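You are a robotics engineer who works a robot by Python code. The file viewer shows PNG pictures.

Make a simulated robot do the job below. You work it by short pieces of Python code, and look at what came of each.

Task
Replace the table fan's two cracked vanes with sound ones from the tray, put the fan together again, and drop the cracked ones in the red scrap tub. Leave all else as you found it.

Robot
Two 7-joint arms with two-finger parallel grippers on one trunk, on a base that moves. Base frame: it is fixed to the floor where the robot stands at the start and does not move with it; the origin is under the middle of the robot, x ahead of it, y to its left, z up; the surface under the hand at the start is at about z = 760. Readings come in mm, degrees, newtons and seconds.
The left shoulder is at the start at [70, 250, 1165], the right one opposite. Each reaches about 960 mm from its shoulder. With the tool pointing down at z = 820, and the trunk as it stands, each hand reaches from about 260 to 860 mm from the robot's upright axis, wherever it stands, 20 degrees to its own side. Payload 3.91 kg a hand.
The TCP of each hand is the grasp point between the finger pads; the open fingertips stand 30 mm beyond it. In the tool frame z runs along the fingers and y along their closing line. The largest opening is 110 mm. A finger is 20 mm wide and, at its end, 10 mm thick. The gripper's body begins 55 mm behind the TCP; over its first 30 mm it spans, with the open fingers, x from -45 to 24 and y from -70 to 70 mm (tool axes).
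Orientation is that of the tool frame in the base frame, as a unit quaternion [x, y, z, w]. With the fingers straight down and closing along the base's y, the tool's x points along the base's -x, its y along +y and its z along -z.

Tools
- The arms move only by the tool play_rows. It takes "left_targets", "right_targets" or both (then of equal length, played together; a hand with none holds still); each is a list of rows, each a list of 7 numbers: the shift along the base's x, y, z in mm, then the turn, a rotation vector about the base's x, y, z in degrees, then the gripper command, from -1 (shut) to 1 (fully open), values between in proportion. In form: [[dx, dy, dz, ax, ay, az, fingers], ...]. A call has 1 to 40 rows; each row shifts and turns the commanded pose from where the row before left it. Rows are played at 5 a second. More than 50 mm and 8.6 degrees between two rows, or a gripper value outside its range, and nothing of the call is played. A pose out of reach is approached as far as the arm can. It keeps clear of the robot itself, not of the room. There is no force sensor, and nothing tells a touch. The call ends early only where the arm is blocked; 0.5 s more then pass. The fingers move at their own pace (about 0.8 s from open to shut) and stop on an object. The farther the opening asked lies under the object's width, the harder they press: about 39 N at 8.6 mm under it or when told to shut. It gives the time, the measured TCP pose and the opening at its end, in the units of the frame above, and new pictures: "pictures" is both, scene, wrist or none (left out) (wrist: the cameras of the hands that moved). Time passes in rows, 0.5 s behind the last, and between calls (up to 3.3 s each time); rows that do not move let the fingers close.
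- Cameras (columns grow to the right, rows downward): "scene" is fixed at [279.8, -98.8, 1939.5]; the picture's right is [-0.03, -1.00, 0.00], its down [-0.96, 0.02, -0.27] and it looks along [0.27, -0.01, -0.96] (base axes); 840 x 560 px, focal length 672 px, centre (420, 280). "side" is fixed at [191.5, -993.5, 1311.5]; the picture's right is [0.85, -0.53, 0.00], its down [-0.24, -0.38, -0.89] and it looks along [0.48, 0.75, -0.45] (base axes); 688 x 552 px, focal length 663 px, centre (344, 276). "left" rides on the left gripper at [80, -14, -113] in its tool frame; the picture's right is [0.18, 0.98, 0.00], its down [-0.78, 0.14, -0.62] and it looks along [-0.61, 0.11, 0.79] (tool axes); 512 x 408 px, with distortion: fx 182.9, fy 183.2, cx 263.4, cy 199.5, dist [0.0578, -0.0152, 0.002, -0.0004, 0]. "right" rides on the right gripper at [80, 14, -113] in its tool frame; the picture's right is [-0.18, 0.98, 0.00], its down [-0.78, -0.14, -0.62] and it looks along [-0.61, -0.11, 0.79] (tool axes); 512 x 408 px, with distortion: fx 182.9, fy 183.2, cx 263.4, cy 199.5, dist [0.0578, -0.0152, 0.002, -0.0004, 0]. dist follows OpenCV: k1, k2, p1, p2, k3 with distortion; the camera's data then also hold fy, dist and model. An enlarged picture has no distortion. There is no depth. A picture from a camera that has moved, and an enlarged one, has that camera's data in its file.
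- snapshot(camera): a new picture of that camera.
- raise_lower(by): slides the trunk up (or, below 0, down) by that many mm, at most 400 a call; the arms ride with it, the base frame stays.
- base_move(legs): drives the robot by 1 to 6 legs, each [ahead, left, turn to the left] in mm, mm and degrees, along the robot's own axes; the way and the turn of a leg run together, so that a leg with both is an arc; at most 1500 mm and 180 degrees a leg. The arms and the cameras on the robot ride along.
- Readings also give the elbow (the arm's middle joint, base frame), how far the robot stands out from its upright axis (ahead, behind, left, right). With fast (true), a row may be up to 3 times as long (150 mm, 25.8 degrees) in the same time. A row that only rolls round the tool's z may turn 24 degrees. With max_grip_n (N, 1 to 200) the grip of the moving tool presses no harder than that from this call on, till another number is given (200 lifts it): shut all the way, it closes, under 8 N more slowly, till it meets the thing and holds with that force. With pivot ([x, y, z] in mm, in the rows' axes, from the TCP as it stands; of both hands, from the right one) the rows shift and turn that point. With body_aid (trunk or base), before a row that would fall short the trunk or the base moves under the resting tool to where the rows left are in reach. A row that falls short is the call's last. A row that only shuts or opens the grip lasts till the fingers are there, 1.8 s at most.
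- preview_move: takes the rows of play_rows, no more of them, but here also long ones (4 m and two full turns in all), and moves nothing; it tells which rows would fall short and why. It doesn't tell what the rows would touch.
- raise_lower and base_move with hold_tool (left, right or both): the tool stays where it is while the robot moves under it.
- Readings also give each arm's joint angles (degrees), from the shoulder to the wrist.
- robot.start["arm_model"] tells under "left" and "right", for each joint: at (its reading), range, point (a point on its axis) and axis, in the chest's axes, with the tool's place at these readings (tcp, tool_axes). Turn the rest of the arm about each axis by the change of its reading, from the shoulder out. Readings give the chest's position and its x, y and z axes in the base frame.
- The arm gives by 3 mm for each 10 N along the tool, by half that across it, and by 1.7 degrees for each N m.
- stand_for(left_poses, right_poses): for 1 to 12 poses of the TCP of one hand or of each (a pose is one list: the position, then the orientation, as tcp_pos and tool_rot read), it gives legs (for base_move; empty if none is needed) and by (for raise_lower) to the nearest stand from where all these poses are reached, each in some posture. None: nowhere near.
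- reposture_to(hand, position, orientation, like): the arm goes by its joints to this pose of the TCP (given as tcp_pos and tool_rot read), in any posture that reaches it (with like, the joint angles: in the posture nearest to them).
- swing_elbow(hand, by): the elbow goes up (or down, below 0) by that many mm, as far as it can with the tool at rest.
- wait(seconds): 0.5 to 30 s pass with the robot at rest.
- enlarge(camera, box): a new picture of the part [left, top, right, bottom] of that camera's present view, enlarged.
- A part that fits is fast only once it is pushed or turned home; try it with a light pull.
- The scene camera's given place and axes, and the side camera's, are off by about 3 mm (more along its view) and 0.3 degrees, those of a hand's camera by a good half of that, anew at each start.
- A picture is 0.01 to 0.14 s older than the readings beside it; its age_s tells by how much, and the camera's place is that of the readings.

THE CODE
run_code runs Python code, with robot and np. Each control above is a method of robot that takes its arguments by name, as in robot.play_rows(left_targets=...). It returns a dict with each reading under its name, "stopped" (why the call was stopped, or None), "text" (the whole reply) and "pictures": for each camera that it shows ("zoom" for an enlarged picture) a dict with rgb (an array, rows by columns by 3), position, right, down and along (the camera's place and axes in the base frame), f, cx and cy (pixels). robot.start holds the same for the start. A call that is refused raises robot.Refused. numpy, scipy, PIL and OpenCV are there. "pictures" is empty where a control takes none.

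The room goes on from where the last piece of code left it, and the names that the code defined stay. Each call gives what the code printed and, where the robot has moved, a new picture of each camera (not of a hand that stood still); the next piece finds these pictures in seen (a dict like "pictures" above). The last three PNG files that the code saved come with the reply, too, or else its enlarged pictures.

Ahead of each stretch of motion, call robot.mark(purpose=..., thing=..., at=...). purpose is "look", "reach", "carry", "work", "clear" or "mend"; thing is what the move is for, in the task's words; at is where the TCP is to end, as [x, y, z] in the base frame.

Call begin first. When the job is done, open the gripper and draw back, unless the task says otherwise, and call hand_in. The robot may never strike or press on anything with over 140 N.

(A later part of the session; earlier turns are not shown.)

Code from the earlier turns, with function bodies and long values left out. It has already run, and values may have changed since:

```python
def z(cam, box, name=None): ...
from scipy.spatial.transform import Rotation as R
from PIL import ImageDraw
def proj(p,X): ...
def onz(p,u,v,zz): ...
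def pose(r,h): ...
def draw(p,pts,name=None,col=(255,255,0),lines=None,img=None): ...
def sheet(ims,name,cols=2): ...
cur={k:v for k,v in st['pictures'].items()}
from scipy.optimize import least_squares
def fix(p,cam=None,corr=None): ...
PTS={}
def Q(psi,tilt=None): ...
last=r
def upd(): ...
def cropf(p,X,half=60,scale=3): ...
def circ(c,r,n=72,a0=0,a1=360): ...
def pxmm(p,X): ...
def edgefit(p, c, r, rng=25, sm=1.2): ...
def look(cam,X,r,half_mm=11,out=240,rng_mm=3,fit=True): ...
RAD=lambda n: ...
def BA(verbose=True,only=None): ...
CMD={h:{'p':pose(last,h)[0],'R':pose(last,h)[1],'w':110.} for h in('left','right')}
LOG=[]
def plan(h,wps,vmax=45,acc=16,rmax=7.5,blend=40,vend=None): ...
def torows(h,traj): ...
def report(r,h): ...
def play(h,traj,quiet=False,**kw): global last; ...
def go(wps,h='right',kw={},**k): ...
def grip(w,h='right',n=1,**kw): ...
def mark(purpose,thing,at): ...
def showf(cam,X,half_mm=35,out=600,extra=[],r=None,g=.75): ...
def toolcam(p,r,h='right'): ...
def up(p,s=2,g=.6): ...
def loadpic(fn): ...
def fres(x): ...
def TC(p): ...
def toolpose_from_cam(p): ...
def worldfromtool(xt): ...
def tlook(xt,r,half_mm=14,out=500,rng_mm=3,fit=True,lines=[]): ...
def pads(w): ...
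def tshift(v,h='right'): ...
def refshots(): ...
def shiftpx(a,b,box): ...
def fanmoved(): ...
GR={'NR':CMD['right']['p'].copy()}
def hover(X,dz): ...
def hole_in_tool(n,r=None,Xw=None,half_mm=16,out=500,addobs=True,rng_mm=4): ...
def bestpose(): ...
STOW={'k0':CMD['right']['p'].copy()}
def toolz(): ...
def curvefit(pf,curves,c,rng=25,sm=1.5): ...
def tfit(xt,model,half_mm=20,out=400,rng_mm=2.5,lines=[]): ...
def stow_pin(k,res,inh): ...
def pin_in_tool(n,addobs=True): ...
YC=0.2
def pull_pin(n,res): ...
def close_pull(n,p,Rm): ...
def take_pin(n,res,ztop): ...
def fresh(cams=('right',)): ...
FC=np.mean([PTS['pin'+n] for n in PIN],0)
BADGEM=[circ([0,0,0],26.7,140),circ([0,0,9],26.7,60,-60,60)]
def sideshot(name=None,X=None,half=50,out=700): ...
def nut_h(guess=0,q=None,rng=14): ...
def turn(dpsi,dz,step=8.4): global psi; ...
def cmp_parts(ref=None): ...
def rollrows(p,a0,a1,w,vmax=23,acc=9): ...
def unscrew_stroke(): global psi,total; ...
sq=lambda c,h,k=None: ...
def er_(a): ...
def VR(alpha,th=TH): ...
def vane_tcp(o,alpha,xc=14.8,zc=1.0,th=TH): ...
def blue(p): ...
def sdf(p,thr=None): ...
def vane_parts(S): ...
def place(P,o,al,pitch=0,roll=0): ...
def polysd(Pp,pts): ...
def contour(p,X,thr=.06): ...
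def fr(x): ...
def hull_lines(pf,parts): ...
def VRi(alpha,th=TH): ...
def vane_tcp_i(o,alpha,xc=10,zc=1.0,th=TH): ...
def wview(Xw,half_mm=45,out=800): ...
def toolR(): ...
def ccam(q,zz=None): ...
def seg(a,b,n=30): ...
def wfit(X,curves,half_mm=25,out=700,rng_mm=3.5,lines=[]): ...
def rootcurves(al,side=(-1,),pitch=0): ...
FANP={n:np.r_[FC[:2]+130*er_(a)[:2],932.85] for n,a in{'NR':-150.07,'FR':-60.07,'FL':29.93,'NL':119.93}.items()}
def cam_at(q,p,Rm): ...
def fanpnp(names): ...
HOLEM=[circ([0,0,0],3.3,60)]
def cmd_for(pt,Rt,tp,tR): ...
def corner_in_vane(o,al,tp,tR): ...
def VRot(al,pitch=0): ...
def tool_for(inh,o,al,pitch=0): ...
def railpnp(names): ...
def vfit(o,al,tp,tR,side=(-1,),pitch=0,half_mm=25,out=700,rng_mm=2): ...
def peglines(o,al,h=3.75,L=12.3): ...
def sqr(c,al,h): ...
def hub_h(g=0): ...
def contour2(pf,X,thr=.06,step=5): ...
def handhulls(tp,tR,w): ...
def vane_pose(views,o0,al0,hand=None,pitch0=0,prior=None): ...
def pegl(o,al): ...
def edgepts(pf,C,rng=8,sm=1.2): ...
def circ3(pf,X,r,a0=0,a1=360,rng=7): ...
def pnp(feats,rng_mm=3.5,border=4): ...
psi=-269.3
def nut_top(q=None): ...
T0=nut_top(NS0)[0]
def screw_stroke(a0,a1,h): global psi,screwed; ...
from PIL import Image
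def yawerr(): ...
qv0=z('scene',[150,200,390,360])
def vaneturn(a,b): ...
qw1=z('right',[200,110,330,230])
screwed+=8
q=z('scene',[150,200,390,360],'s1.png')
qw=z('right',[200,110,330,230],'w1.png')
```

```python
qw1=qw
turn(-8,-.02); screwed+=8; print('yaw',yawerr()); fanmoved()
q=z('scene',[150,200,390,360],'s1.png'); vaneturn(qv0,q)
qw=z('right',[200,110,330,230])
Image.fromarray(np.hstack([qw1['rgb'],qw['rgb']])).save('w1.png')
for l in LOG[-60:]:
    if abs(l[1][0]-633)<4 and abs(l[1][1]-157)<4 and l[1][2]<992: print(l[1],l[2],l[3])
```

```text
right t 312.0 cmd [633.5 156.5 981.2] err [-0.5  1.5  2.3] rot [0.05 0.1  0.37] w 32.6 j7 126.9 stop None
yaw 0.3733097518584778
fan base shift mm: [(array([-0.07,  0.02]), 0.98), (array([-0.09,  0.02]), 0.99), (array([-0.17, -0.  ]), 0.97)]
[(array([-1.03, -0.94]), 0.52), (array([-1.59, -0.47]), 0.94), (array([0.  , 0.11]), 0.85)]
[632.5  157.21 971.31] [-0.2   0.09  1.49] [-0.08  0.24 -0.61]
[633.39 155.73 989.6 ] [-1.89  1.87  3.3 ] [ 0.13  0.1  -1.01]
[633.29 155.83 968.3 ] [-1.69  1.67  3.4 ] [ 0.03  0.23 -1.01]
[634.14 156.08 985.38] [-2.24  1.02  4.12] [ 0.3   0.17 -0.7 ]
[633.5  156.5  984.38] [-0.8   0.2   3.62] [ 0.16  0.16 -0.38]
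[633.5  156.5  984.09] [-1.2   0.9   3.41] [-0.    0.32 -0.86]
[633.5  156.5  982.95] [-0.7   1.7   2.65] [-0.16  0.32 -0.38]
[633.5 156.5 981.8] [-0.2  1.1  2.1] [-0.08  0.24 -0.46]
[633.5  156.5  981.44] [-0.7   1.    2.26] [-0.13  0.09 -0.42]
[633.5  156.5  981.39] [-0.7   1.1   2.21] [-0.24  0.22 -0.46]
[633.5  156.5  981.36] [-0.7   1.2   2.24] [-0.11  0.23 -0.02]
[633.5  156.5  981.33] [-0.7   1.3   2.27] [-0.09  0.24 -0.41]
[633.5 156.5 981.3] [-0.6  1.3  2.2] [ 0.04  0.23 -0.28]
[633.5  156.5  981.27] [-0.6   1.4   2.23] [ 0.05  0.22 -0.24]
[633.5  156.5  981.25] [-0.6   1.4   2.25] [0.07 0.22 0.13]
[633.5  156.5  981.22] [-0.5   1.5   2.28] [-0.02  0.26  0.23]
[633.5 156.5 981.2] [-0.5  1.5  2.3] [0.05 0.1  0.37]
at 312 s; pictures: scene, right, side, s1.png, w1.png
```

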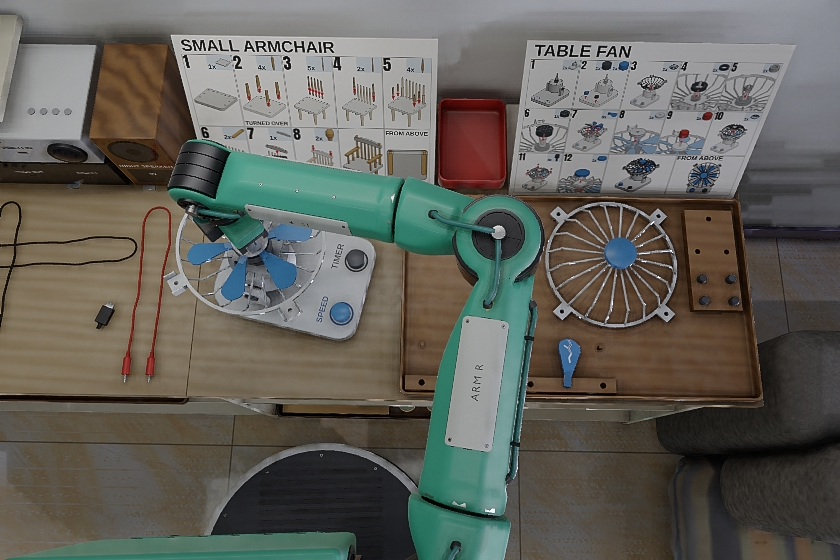

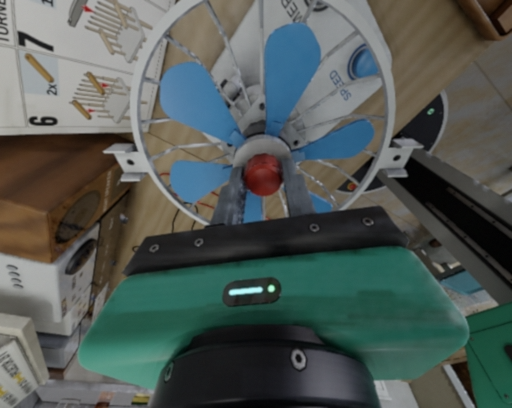

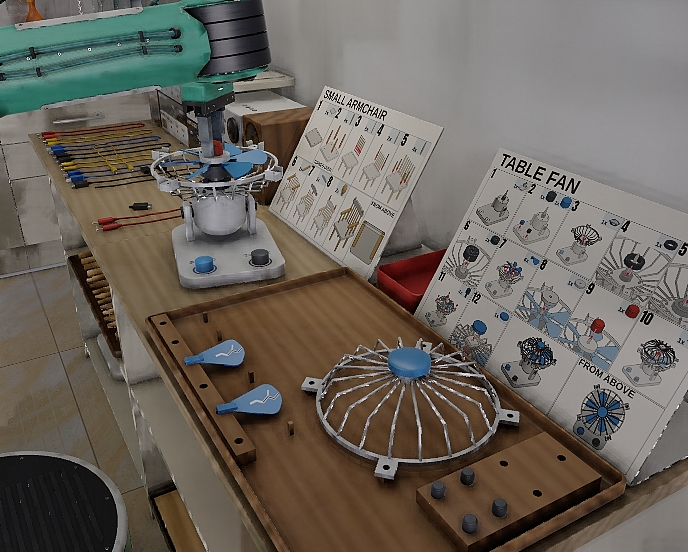

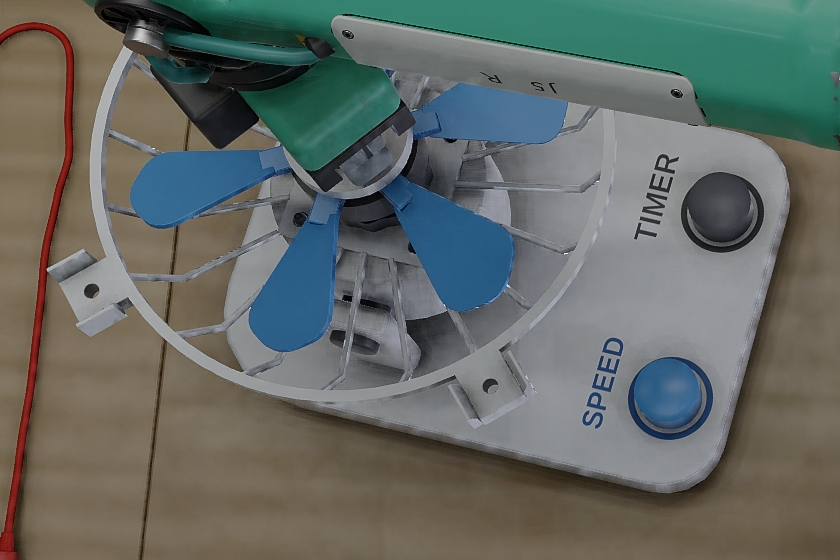

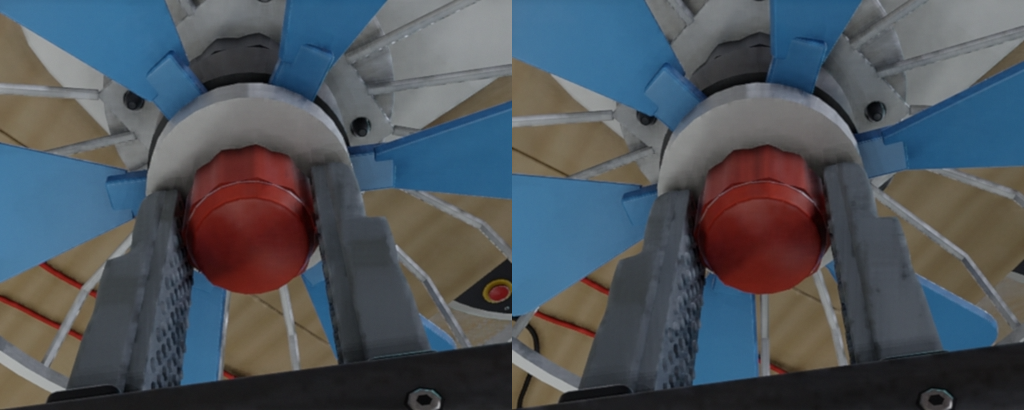

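```python
def crop(a): 
    im=Image.fromarray(a['rgb']).crop((170,130,330,300)).resize((640,680),Image.LANCZOS); 
    return np.clip(np.array(im).astype(float)*1.7,0,255).astype(np.uint8)
Image.fromarray(np.hstack([crop(qw1),crop(qw)])).save('w1.png')
q2=z('right',[240,150,286,196],'w2.png')
t,q=nut_top(); print(t-T0); Image.fromarray(q['rgb']).save('n1.png')
for i,l in enumerate(LOG):
    if abs(l[1][0]-633)<4 and abs(l[1][1]-157)<4 and l[1][2]<992: print(i,l[1],l[2],l[3])
```

```text
-0.4798396390642172
32 [633.77 157.44 981.99] [-1.27 -0.34  1.71] [-0.22  0.46 -0.21]
33 [632.68 157.66 981.99] [-0.08 -0.06  1.91] [-0.18  0.14 -0.21]
34 [632.68 157.66 981.99] [-0.08 -0.06  2.01] [-0.31 -0.08 -0.51]
35 [632.68 157.66 982.99] [0.02 0.24 1.21] [ 0.03 -0.23 -0.52]
36 [632.68 157.66 985.99] [ 0.02  0.24 -1.79] [ 0.03 -0.23 -0.52]
37 [632.68 157.66 985.49] [-1.08  0.74 -0.99] [ 0.17  0.19 -0.13]
38 [632.68 157.66 986.19] [-0.88  0.44 -1.39] [-0.11  0.2  -0.41]
39 [632.68 157.66 986.69] [-0.68  0.04  0.01] [ 0.08  0.31 -0.41]
40 [632.68 157.66 988.13] [ 0.72 -0.26 -0.63] [ 0.18  0.37 -0.51]
41 [632.68 157.66 989.28] [-0.28 -0.96  0.42] [ 0.08  0.31 -0.25]
42 [632.68 157.66 990.42] [-1.18 -0.16  1.58] [ 0.08  0.31 -0.51]
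46 [632.43 157.09 972.11] [-0.73 -0.59  2.09] [ 0.15  0.21 -0.49]
47 [632.5  157.21 971.31] [-0.2   0.09  1.49] [-0.08  0.24 -0.61]
86 [633.39 155.73 989.6 ] [-1.89  1.87  3.3 ] [ 0.13  0.1  -1.01]
87 [633.29 155.83 968.3 ] [-1.69  1.67  3.4 ] [ 0.03  0.23 -1.01]
93 [634.14 156.08 985.38] [-2.24  1.02  4.12] [ 0.3   0.17 -0.7 ]
94 [633.5  156.5  984.38] [-0.8   0.2   3.62] [ 0.16  0.16 -0.38]
95 [633.5  156.5  984.09] [-1.2   0.9   3.41] [-0.    0.32 -0.86]
96 [633.5  156.5  982.95] [-0.7   1.7   2.65] [-0.16  0.32 -0.38]
97 [633.5 156.5 981.8] [-0.2  1.1  2.1] [-0.08  0.24 -0.46]
98 [633.5  156.5  981.44] [-0.7   1.    2.26] [-0.13  0.09 -0.42]
99 [633.5  156.5  981.39] [-0.7   1.1   2.21] [-0.24  0.22 -0.46]
100 [633.5  156.5  981.36] [-0.7   1.2   2.24] [-0.11  0.23 -0.02]
101 [633.5  156.5  981.33] [-0.7   1.3   2.27] [-0.09  0.24 -0.41]
102 [633.5 156.5 981.3] [-0.6  1.3  2.2] [ 0.04  0.23 -0.28]
103 [633.5  156.5  981.27] [-0.6   1.4   2.23] [ 0.05  0.22 -0.24]
104 [633.5  156.5  981.25] [-0.6   1.4   2.25] [0.07 0.22 0.13]
105 [633.5  156.5  981.22] [-0.5   1.5   2.28] [-0.02  0.26  0.23]
106 [633.5 156.5 981.2] [-0.5  1.5  2.3] [0.05 0.1  0.37]
at 312 s; pictures: w1.png, w2.png, n1.png
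```

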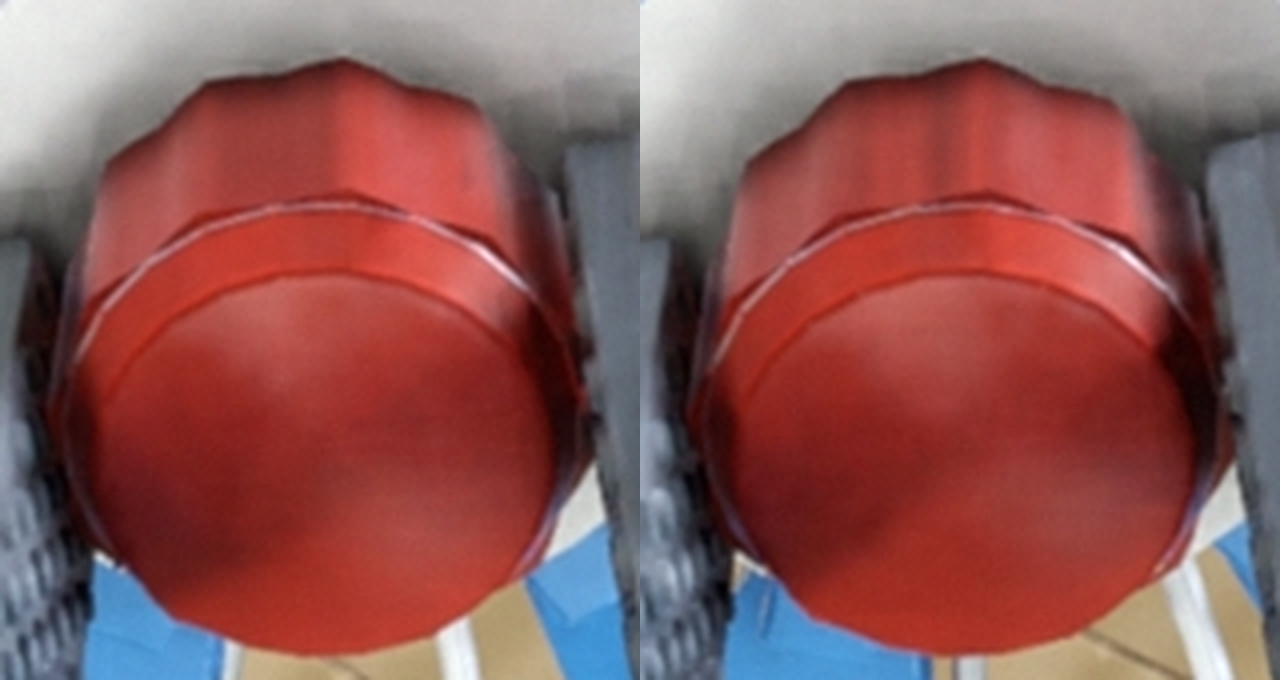

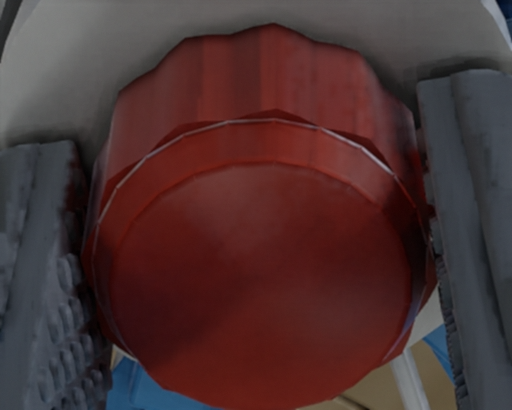

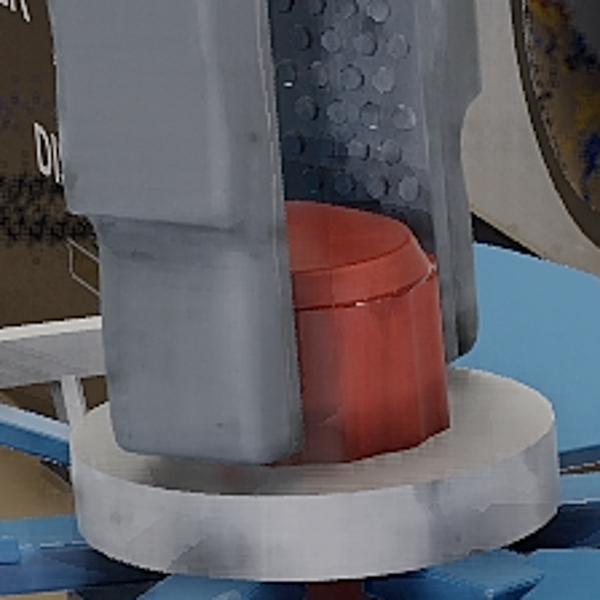

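```python
qa,_=showf('side',PTS['nut']-[0,0,8],half_mm=35,out=600,r=False)
mark('work','clamp nut: light pull to check it holds',CMD['right']['p']+[0,0,3.5])
p=CMD['right']['p']+[0,0,3.5]
play('right',[(p,Q(psi+0.8),0)]*2); psi+=0.8
qb,_=showf('side',PTS['nut']-[0,0,8],half_mm=35,out=600,r=False)
k=pxmm(qa,PTS['nut'])
for nm,bx in {'nut':(320,195,450,320),'washer':(300,480,560,590),'finger':(85,180,260,280)}.items():
    s_,c=shiftpx(qa,qb,bx); print(nm,(s_/k*[1,-1]).round(2),c)
Image.fromarray(np.hstack([qa['rgb'],qb['rgb']])).save('n1.png')
print(STOW['guard'],GR['guard'])
print(BADGEM if len(str(BADGEM))<500 else [np.array(b).shape for b in BADGEM])
```

```text
right t 312.5 cmd [633.5 156.5 984.7] err [-0.5  1.5 -1.2] rot [ 0.05  0.1  -0.43] w 32.6 j7 127.1 stop None
nut [0.02 0.01] 0.95
washer [-0.  0.] 0.99
finger [-0.04 -0.03] 0.96
(array([ 629.01, -454.64,  856.  ]), Rotation.from_matrix(array([[ 0.74,  0.68,  0.  ],
                            [ 0.68, -0.74,  0.  ],
                            [ 0.  ,  0.  , -1.  ]]))) (array([ 632.95,  157.13, 1018.3 ]), Rotation.from_matrix(array([[-0.5 ,  0.87,  0.  ],
                            [ 0.87,  0.5 ,  0.  ],
                            [ 0.  ,  0.  , -1.  ]])))
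[(140, 3), (60, 3)]
at 313 s; pictures: scene, side, n1.png
```

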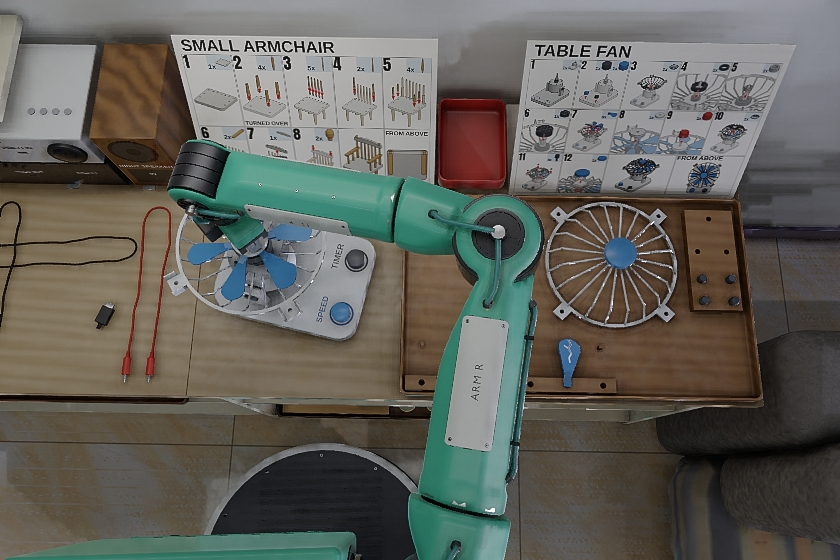

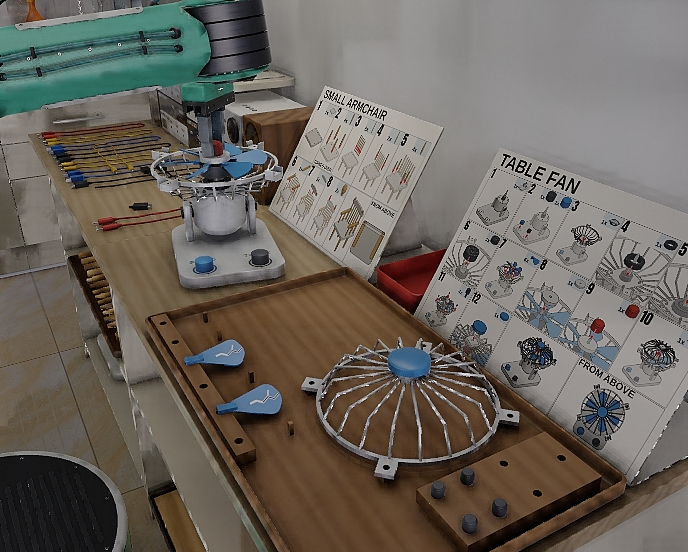

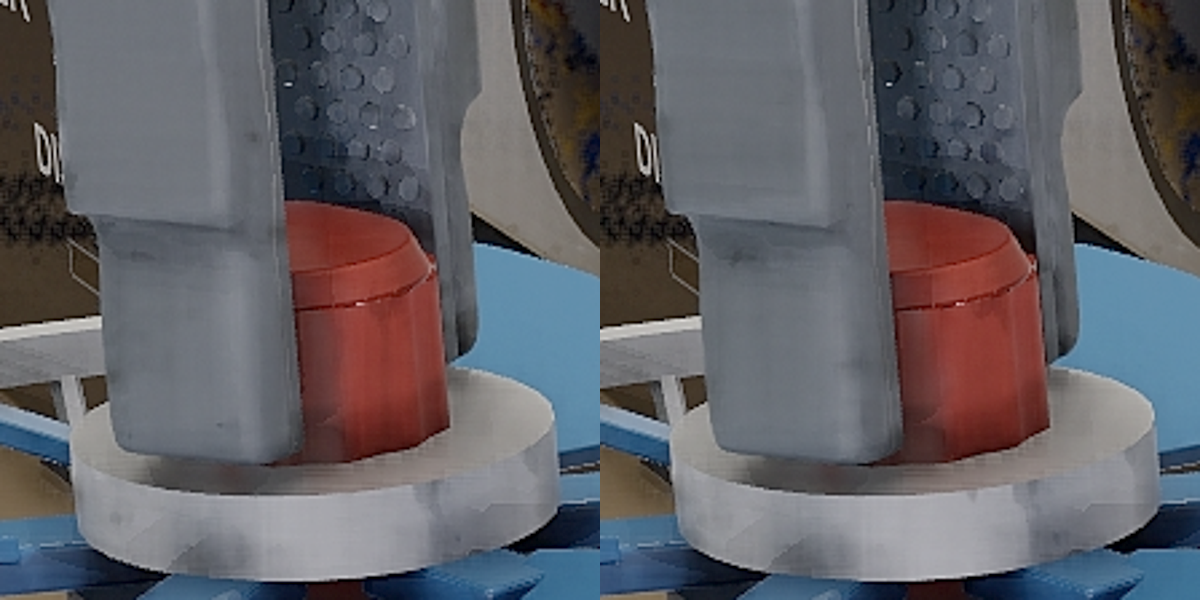

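```python
p=CMD['right']['p'].copy()
mark('clear','clamp nut',p+[0,0,50])
play('right',[(p-[0,0,1.5],Q(psi),50)]*2,quiet=True)
pg,Rg=STOW['guard']
mark('reach','front guard (by its badge)',pg+[0,0,35])
go([(p+[0,0,55],Q(psi),56),([630,-60,1030],Q(psi+35),64),([629,-440,960],Q(-139),70),(pg+[0,0,35],Rg,70)],vend=10,blend=60)
psi=-137.4
res,q,uv,im=tfit([0,YC,54.5],BADGEM,half_mm=42,out=600,rng_mm=4); print(res); im.save('b1.png')
print('nut',nut_top()[0]-T0); fanmoved()
qf=z('scene',[150,160,390,340],'s1.png'); qs=z('side',[150,120,290,230],'s2.png')
```

```text
right t 318.0 cmd [ 629.01 -454.64  891.  ] err [-1.31 -0.16  1.2 ] rot [-0.11 -0.04 -0.66] w 69.5 j7 -32.6 stop None
[ 1.14 -1.06 54.5 ]
nut -77.34887692213184
fan base shift mm: [(array([-0.08,  0.02]), 0.99), (array([-0.08,  0.02]), 0.99), (array([0.74, 8.14]), 0.34)]
at 318 s; pictures: scene, right, side, b1.png, s1.png, s2.png
```

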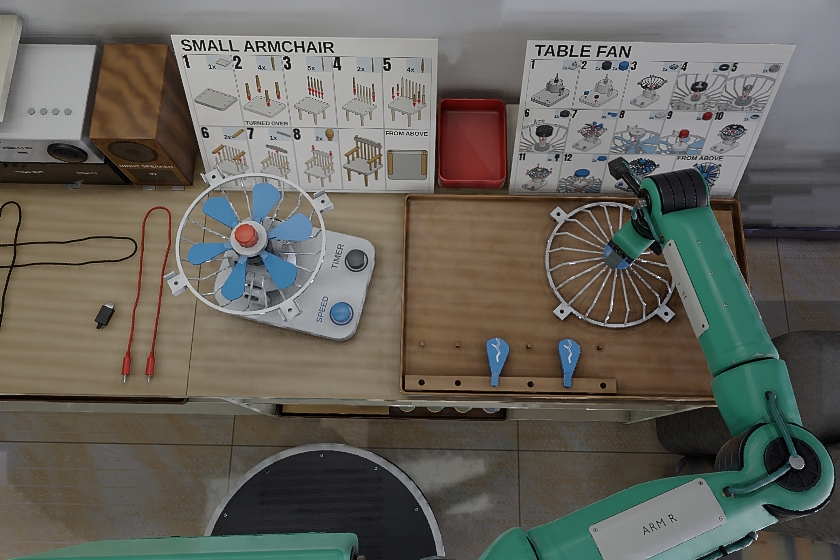

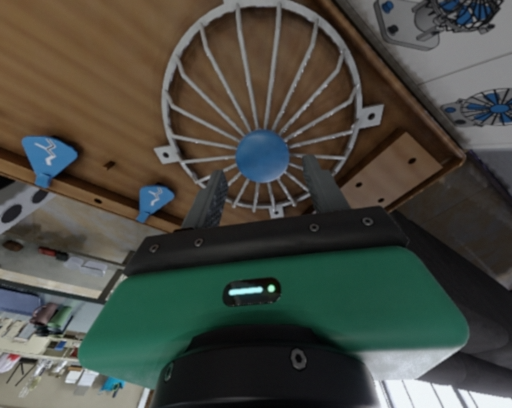

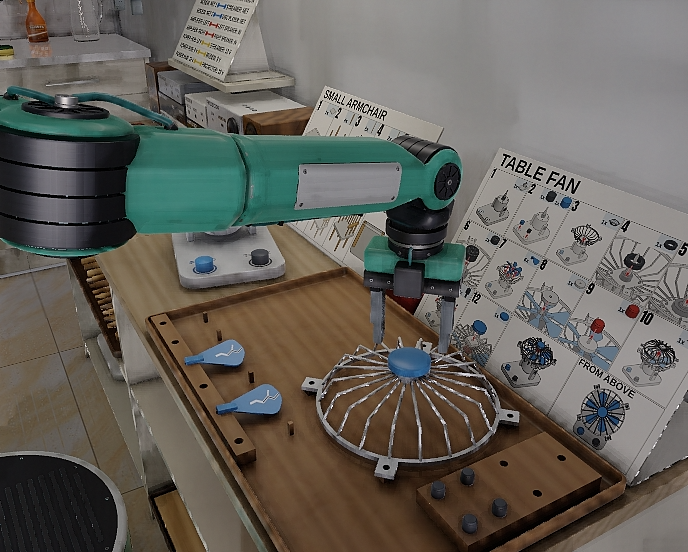

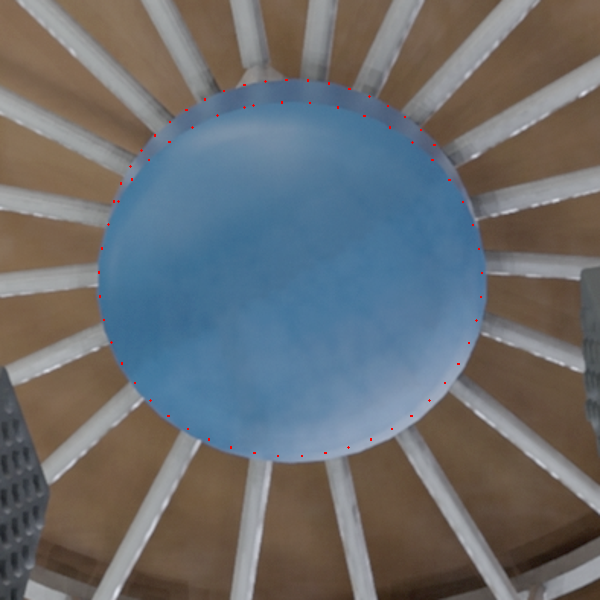

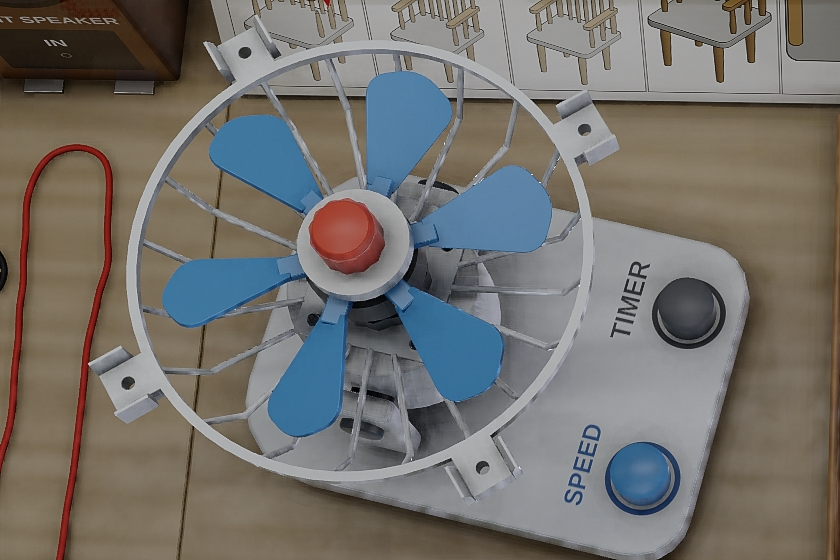

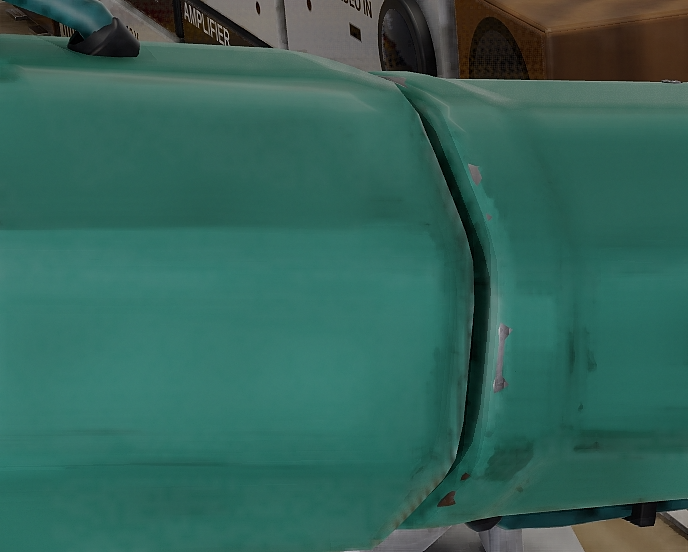

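```python
pA=tshift([res[0],res[1]-YC,0])
mark('reach','front guard (by its badge)',pA-[0,0,35])
go([(pA-[0,0,20],),(pA-[0,0,35],)],acc=8,blend=5)
res,q,uv,im=tfit([0,YC,19.5],BADGEM,half_mm=42,out=600,rng_mm=4); print(res)
tp,tR=toolpose_from_cam(cur['right']); print(tp,toolz())
q,im2=showf('side',tp-[0,0,20],half_mm=55,out=600,r=False)
sheet([im,im2],'b1.png',2)
```

```text
right t 319.3 cmd [ 629.   -452.94  856.  ] err [-2.    0.64  1.6 ] rot [-0.11 -0.04 -0.66] w 69.5 j7 -32.5 stop None
[-1.13  1.01 19.5 ]
[ 627.84 -452.65  859.54] 858.5692384538899
at 319 s; pictures: scene, right, side, b1.png
```

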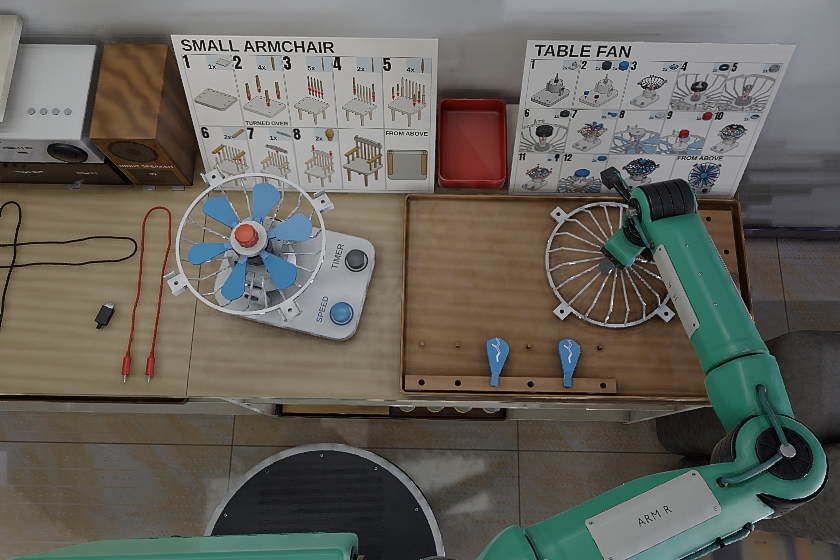

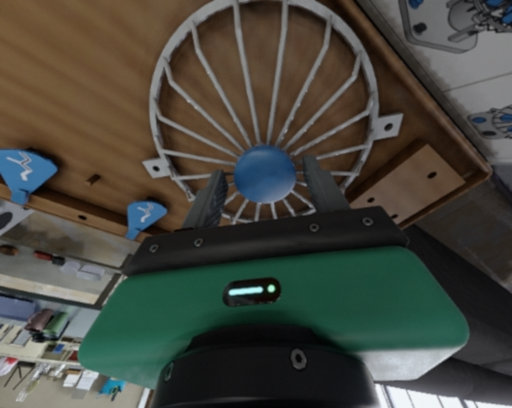

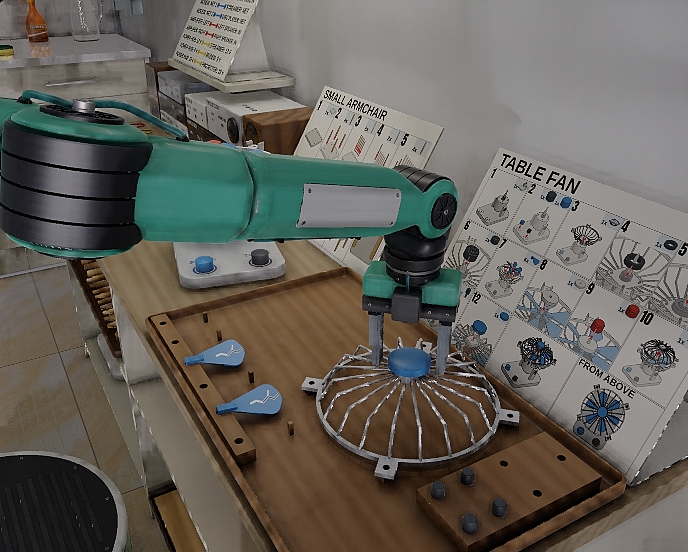

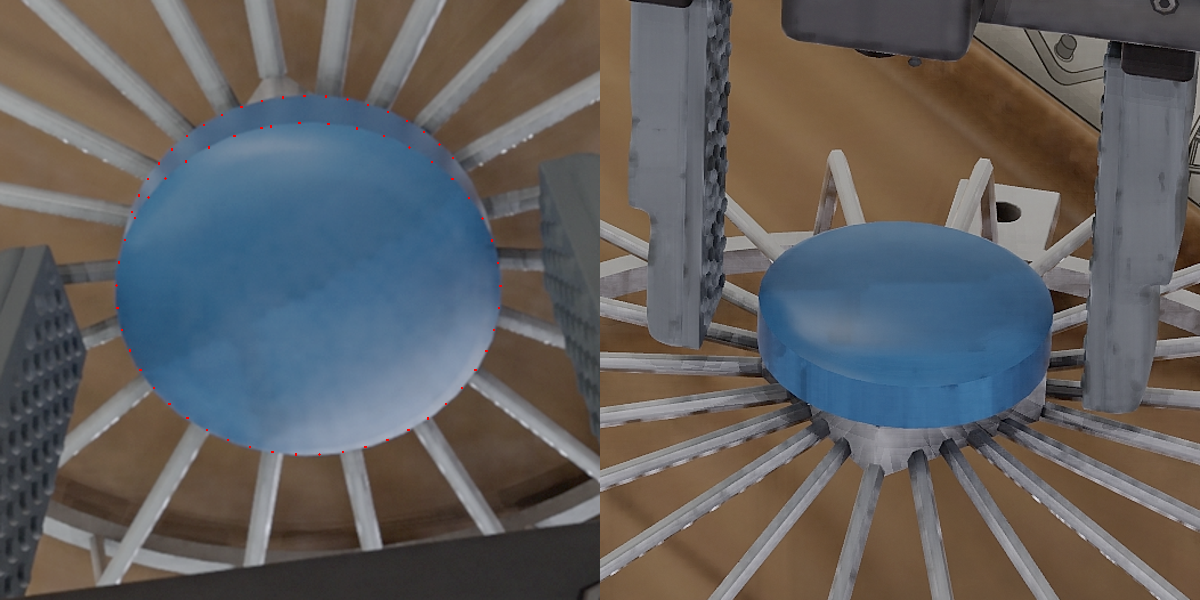

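```python
p=tshift([-0.9,0.7,0.3]); Rg=CMD['right']['R']
play('right',[(p,Rg,62),(p,Rg,0),(p,Rg,0),(p,Rg,0),(p,Rg,0)])
assert 51<last['right_grip_width']<54
res,q,uv,im=tfit([0,YC,19.5],BADGEM,half_mm=42,out=600,rng_mm=4); print(res)
mark('carry','front guard: back onto the fan',GR['guard'][0]+[0,0,30])
go([(p+[0,0,40],)],acc=7)
res,q,uv,im1=tfit([0,YC,19.5],BADGEM,half_mm=42,out=600,rng_mm=4); print(res)
tp,tR=toolpose_from_cam(cur['right'])
q,im2=showf('side',tp-[0,0,50],half_mm=150,out=600,r=False)
sheet([im,im1,im2],'b1.png',3)
# the tab holes in the tool frame
GT={}
for n,a in {'NR':-150.07,'FR':-60.07,'FL':29.93,'NL':119.93}.items():
    X=np.r_[130*er_(a)[:2],-19.5-(999.7-938.9)]
    xt=Q(-60).inv().apply(X); u,v=proj(TC(cur['right']),xt); print(n,xt,u,v)
```

```text
right t 320.9 cmd [ 628.81 -454.07  855.7 ] err [-0.11  0.37  3.3 ] rot [ 0.04 -0.11 -0.4 ] w 52.2 j7 -33.1 stop None
[-0.59 -0.09 19.5 ]
right t 322.2 cmd [ 628.81 -454.07  895.7 ] err [-0.81  0.57  2.6 ] rot [ 0.11  0.04 -0.4 ] w 52.2 j7 -32.8 stop None
[-0.63 -0.07 19.5 ]
NR [   0.16 -130.     80.3 ] 154.85545257401967 167.81791393258382
FR [-130.     -0.16   80.3 ] 278.05232863613253 228.57644568696196
FL [ -0.16 130.    80.3 ] 388.22246533189855 127.40110670655613
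NL [130.     0.16  80.3 ] 228.74510607212062 -36.04771427560382
at 322 s; pictures: scene, right, side, b1.png
```

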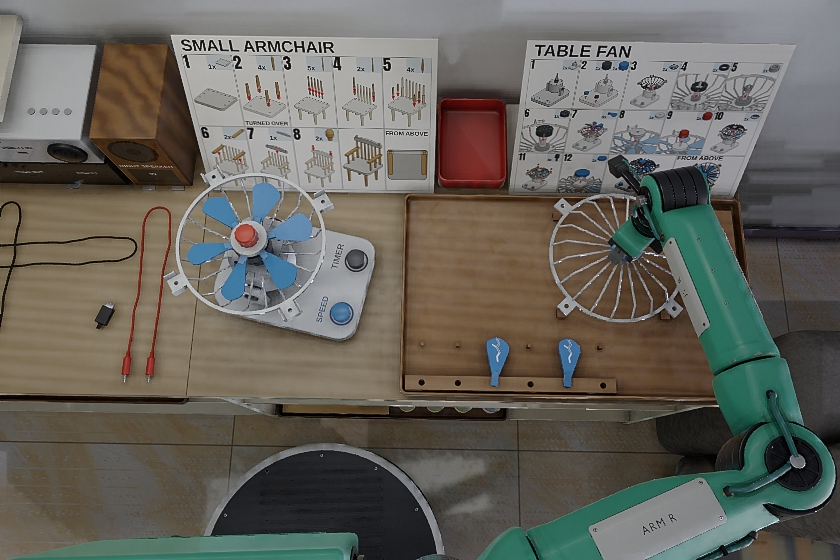

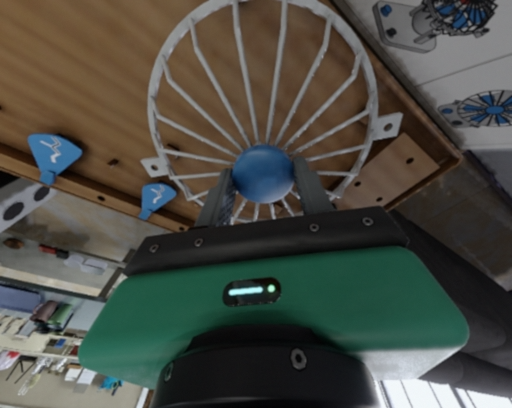

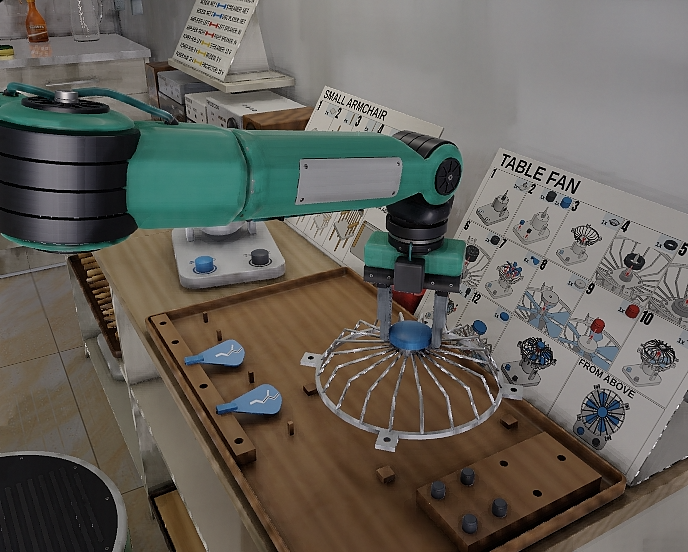

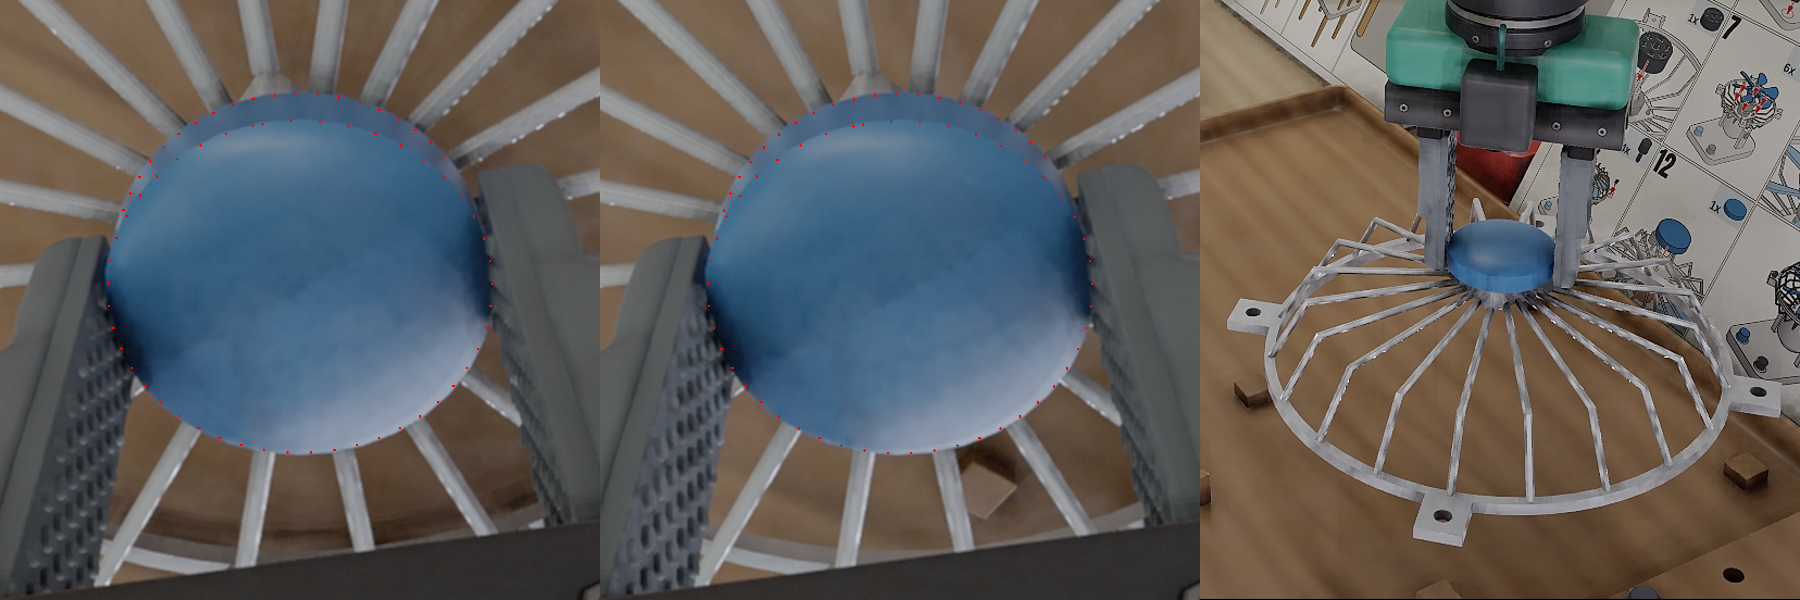

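```python
def guard_in_tool(zt=80.3):
    out={};ims=[]
    for n,xt in {'NR':[0,-130,zt],'FL':[0,130,zt]}.items():
        res,q,uv,im=tfit(xt,[circ(0,4.0)] if False else GH,half_mm=16,out=400,rng_mm=4); out[n]=res; ims.append(im)
    d=out['FL']-out['NR']; print(out,'len',np.linalg.norm(d),'yaw in tool',np.degrees(np.arctan2(-d[0],d[1])))
    return out,ims
print(np.array(HOLEM[0]).shape, np.linalg.norm(HOLEM[0][0]))
GH=[HOLEM[0]*4.0/np.linalg.norm(HOLEM[0][0])]
o,ims=guard_in_tool(); sheet(ims,'g1.png',2)
p=CMD['right']['p'].copy(); pg,Rg=GR['guard']
d=o['FL']-o['NR']; gy=np.degrees(np.arctan2(-d[0],d[1]))
assert abs(gy)<3 and abs(np.linalg.norm(d)-260)<4
psi=-60+gy+0.6
go([(p+[0,0,70],Q(-134)),([630,-230,1095],Q(-105)),([pg[0],pg[1],1095],Q(psi)),(pg+[0,0,24],Q(psi))],vmax=38,acc=10,vend=7,rmax=6,blend=45)
o,ims2=guard_in_tool(); sheet(ims+ims2,'g1.png',4)
qs=z('side',[140,100,300,228],'s2.png'); qf=z('scene',[150,160,390,340],'s1.png')
```

```text
(60, 3) 3.3
{'NR': array([   0.14, -130.33,   80.3 ]), 'FL': array([ -0.11, 129.71,  80.3 ])} len 260.04065866443557 yaw in tool 0.05620659830517571
right t 328.2 cmd [ 632.95  157.13 1042.3 ] err [-0.15  0.77  2.5 ] rot [ 0.   0.  -0.4] w 52.2 j7 -44.5 stop None
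{'NR': array([   0.16, -130.35,   80.3 ]), 'FL': array([  0.02, 129.69,  80.3 ])} len 260.03439084850606 yaw in tool 0.03212109345387542
at 328 s; pictures: scene, right, side, g1.png, s2.png, s1.png
```

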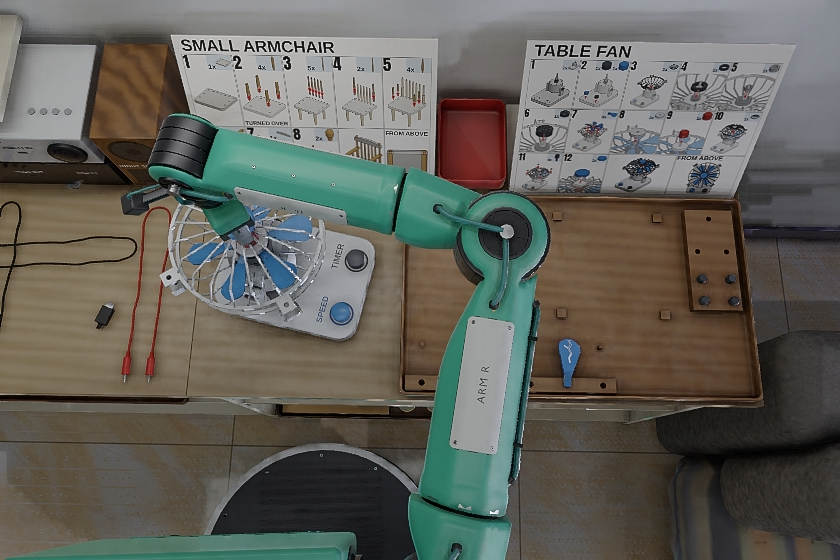

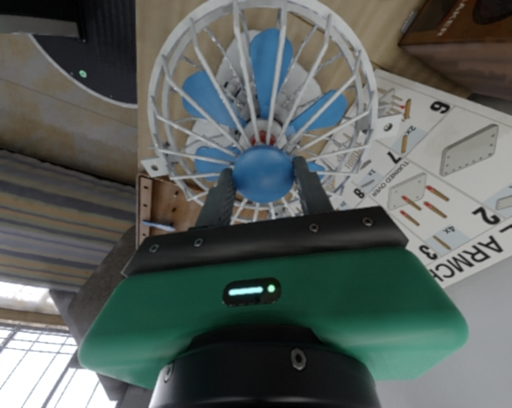

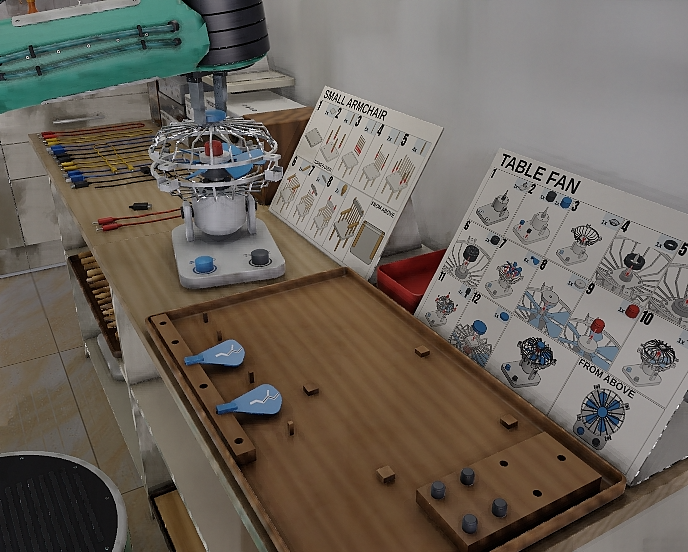

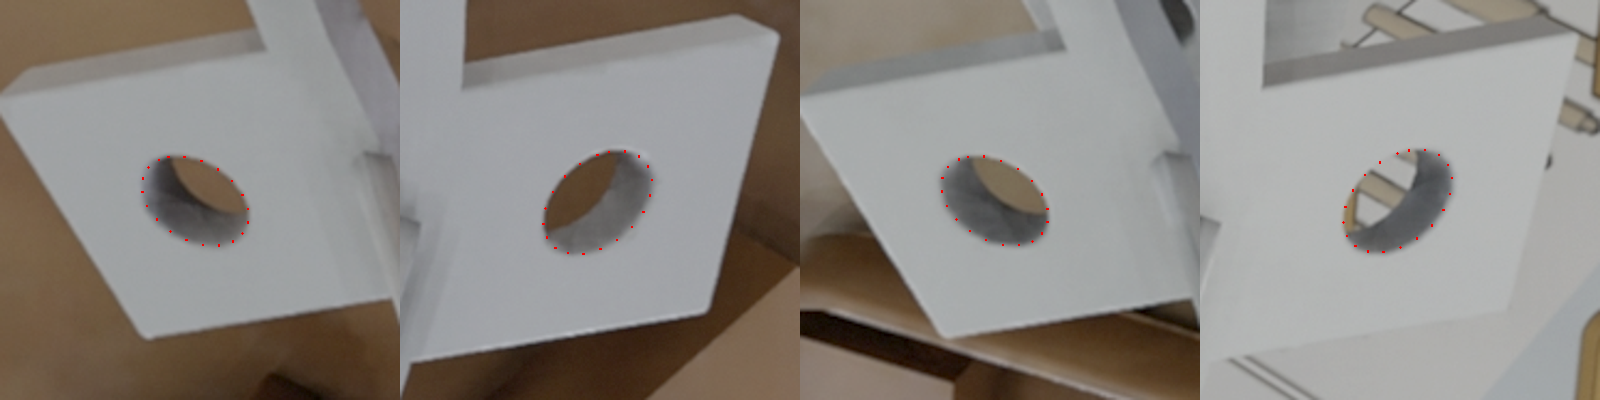

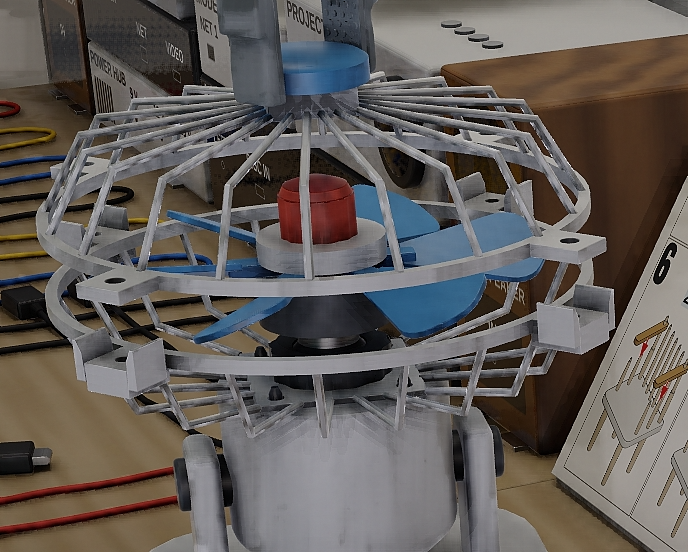

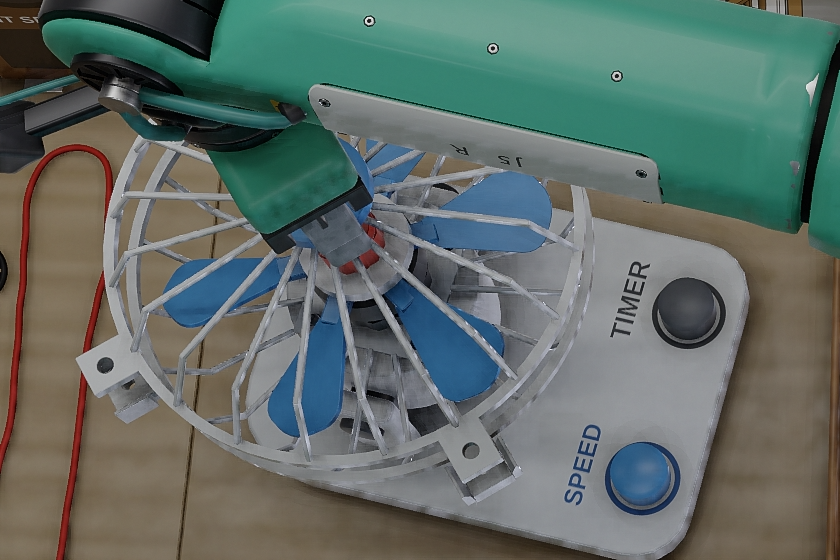

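```python
print(FANP)
def guardpose(z0,views,half=14):
    ob=[];ims=[]
    for cam,n in views:
        X=np.r_[FANP[n][:2],z0]
        q,_=showf(cam,X,half_mm=half,out=300,r=False,g=1.0); pf=fix(q)
        uv,P=curvefit(pf,[X+c for c in GH],X,rng=int(3.5*pxmm(pf,X)),sm=2.0); ob.append((pf,n,uv))
        im=draw(pf,None,lines=[circ(FANP[n],3.3)]); d=ImageDraw.Draw(im)
        for u,v in P[::3]: d.ellipse([u-.8,v-.8,u+.8,v+.8],fill=(255,0,0))
        ims.append(im); print(cam,n,(onz(pf,*uv,z0)-X).round(2))
    C=np.r_[FC[:2],0]
    def f(x):
        out=[]
        for pf,n,uv in ob:
            X=C+R.from_rotvec(np.radians(x[3:6])).apply(np.r_[FANP[n][:2],0]-C)+[x[0],x[1],z0+x[2]]
            out.append((proj(pf,X)-uv)/pxmm(pf,X)/.2)
        return np.r_[np.concatenate(out),x[3:5]/.3]
    s=least_squares(f,np.zeros(6)); print('guard dx,dy,dz',s.x[:3].round(2),'tilt,yaw',s.x[3:].round(2),'res',(s.fun[:-2]*.2).round(2))
    return s.x,ims
x,ims=guardpose(toolz()-80.3,[('scene','NR'),('scene','NL'),('side','NR'),('side','FR')]); print(toolz()); sheet(ims,'g1.png',4)
print(toolpose_from_cam(cur['right'])[0],last['right_tcp_pos'])
```

```text
{'NR': array([518.52,  92.92, 932.85]), 'FR': array([696.05,  45.12, 932.85]), 'FL': array([743.85, 222.65, 932.85]), 'NL': array([566.32, 270.45, 932.85]), 'shaft': array([631.19, 157.78, 965.  ])}
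scene NR [ 0.62 -0.49  0.  ]
scene NL [-0.29 -0.43  0.  ]
side NR [0.47 0.55 0.  ]
side FR [0.5  0.48 0.  ]
guard dx,dy,dz [ 0.07 -0.18  0.07] tilt,yaw [-0.09  0.1   0.18] res [-0.03  0.25 -0.05  0.01  0.13 -0.05  0.13 -0.02]
1044.9226563589477
[ 630.98  158.57 1045.05] [632.8, 157.9, 1044.8]
at 328 s; pictures: g1.png
```

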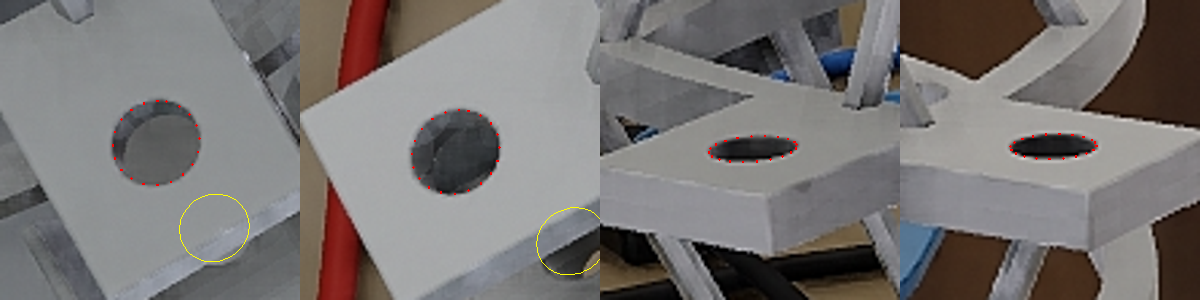

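```python
p=CMD['right']['p'].copy(); psi-=0.15
mark('carry','front guard: back onto the fan',p+[0.2,0,-26.5])
go([(p+[0.2,0,-22],Q(psi))],acc=4,vmax=9)
x,ims=guardpose(toolz()-80.3,[('scene','NR'),('scene','NL'),('side','NR'),('side','FR')],half=20); print(toolz())
o,ims2=guard_in_tool(); sheet(ims+[i.resize((300,300)) for i in ims2],'g1.png',3)
```

```text
right t 329.5 cmd [ 633.15  157.13 1020.3 ] err [-0.85 -0.63  1.7 ] rot [ 0.    0.   -0.35] w 52.2 j7 -44.0 stop None
scene NR [-0.02 -0.3   0.  ]
scene NL [-0.84 -0.34  0.  ]
side NR [-0.13  0.92  0.  ]
side FR [0.11 1.11 0.  ]
guard dx,dy,dz [-0.55 -0.1   0.16] tilt,yaw [-0.14  0.07  0.14] res [-0.02  0.25 -0.06  0.    0.13 -0.05  0.12 -0.01]
1022.8176162000187
{'NR': array([   0.13, -130.37,   80.3 ]), 'FL': array([ -0.09, 129.76,  80.3 ])} len 260.1215304532172 yaw in tool 0.048456294579952056
at 330 s; pictures: scene, right, side, g1.png
```

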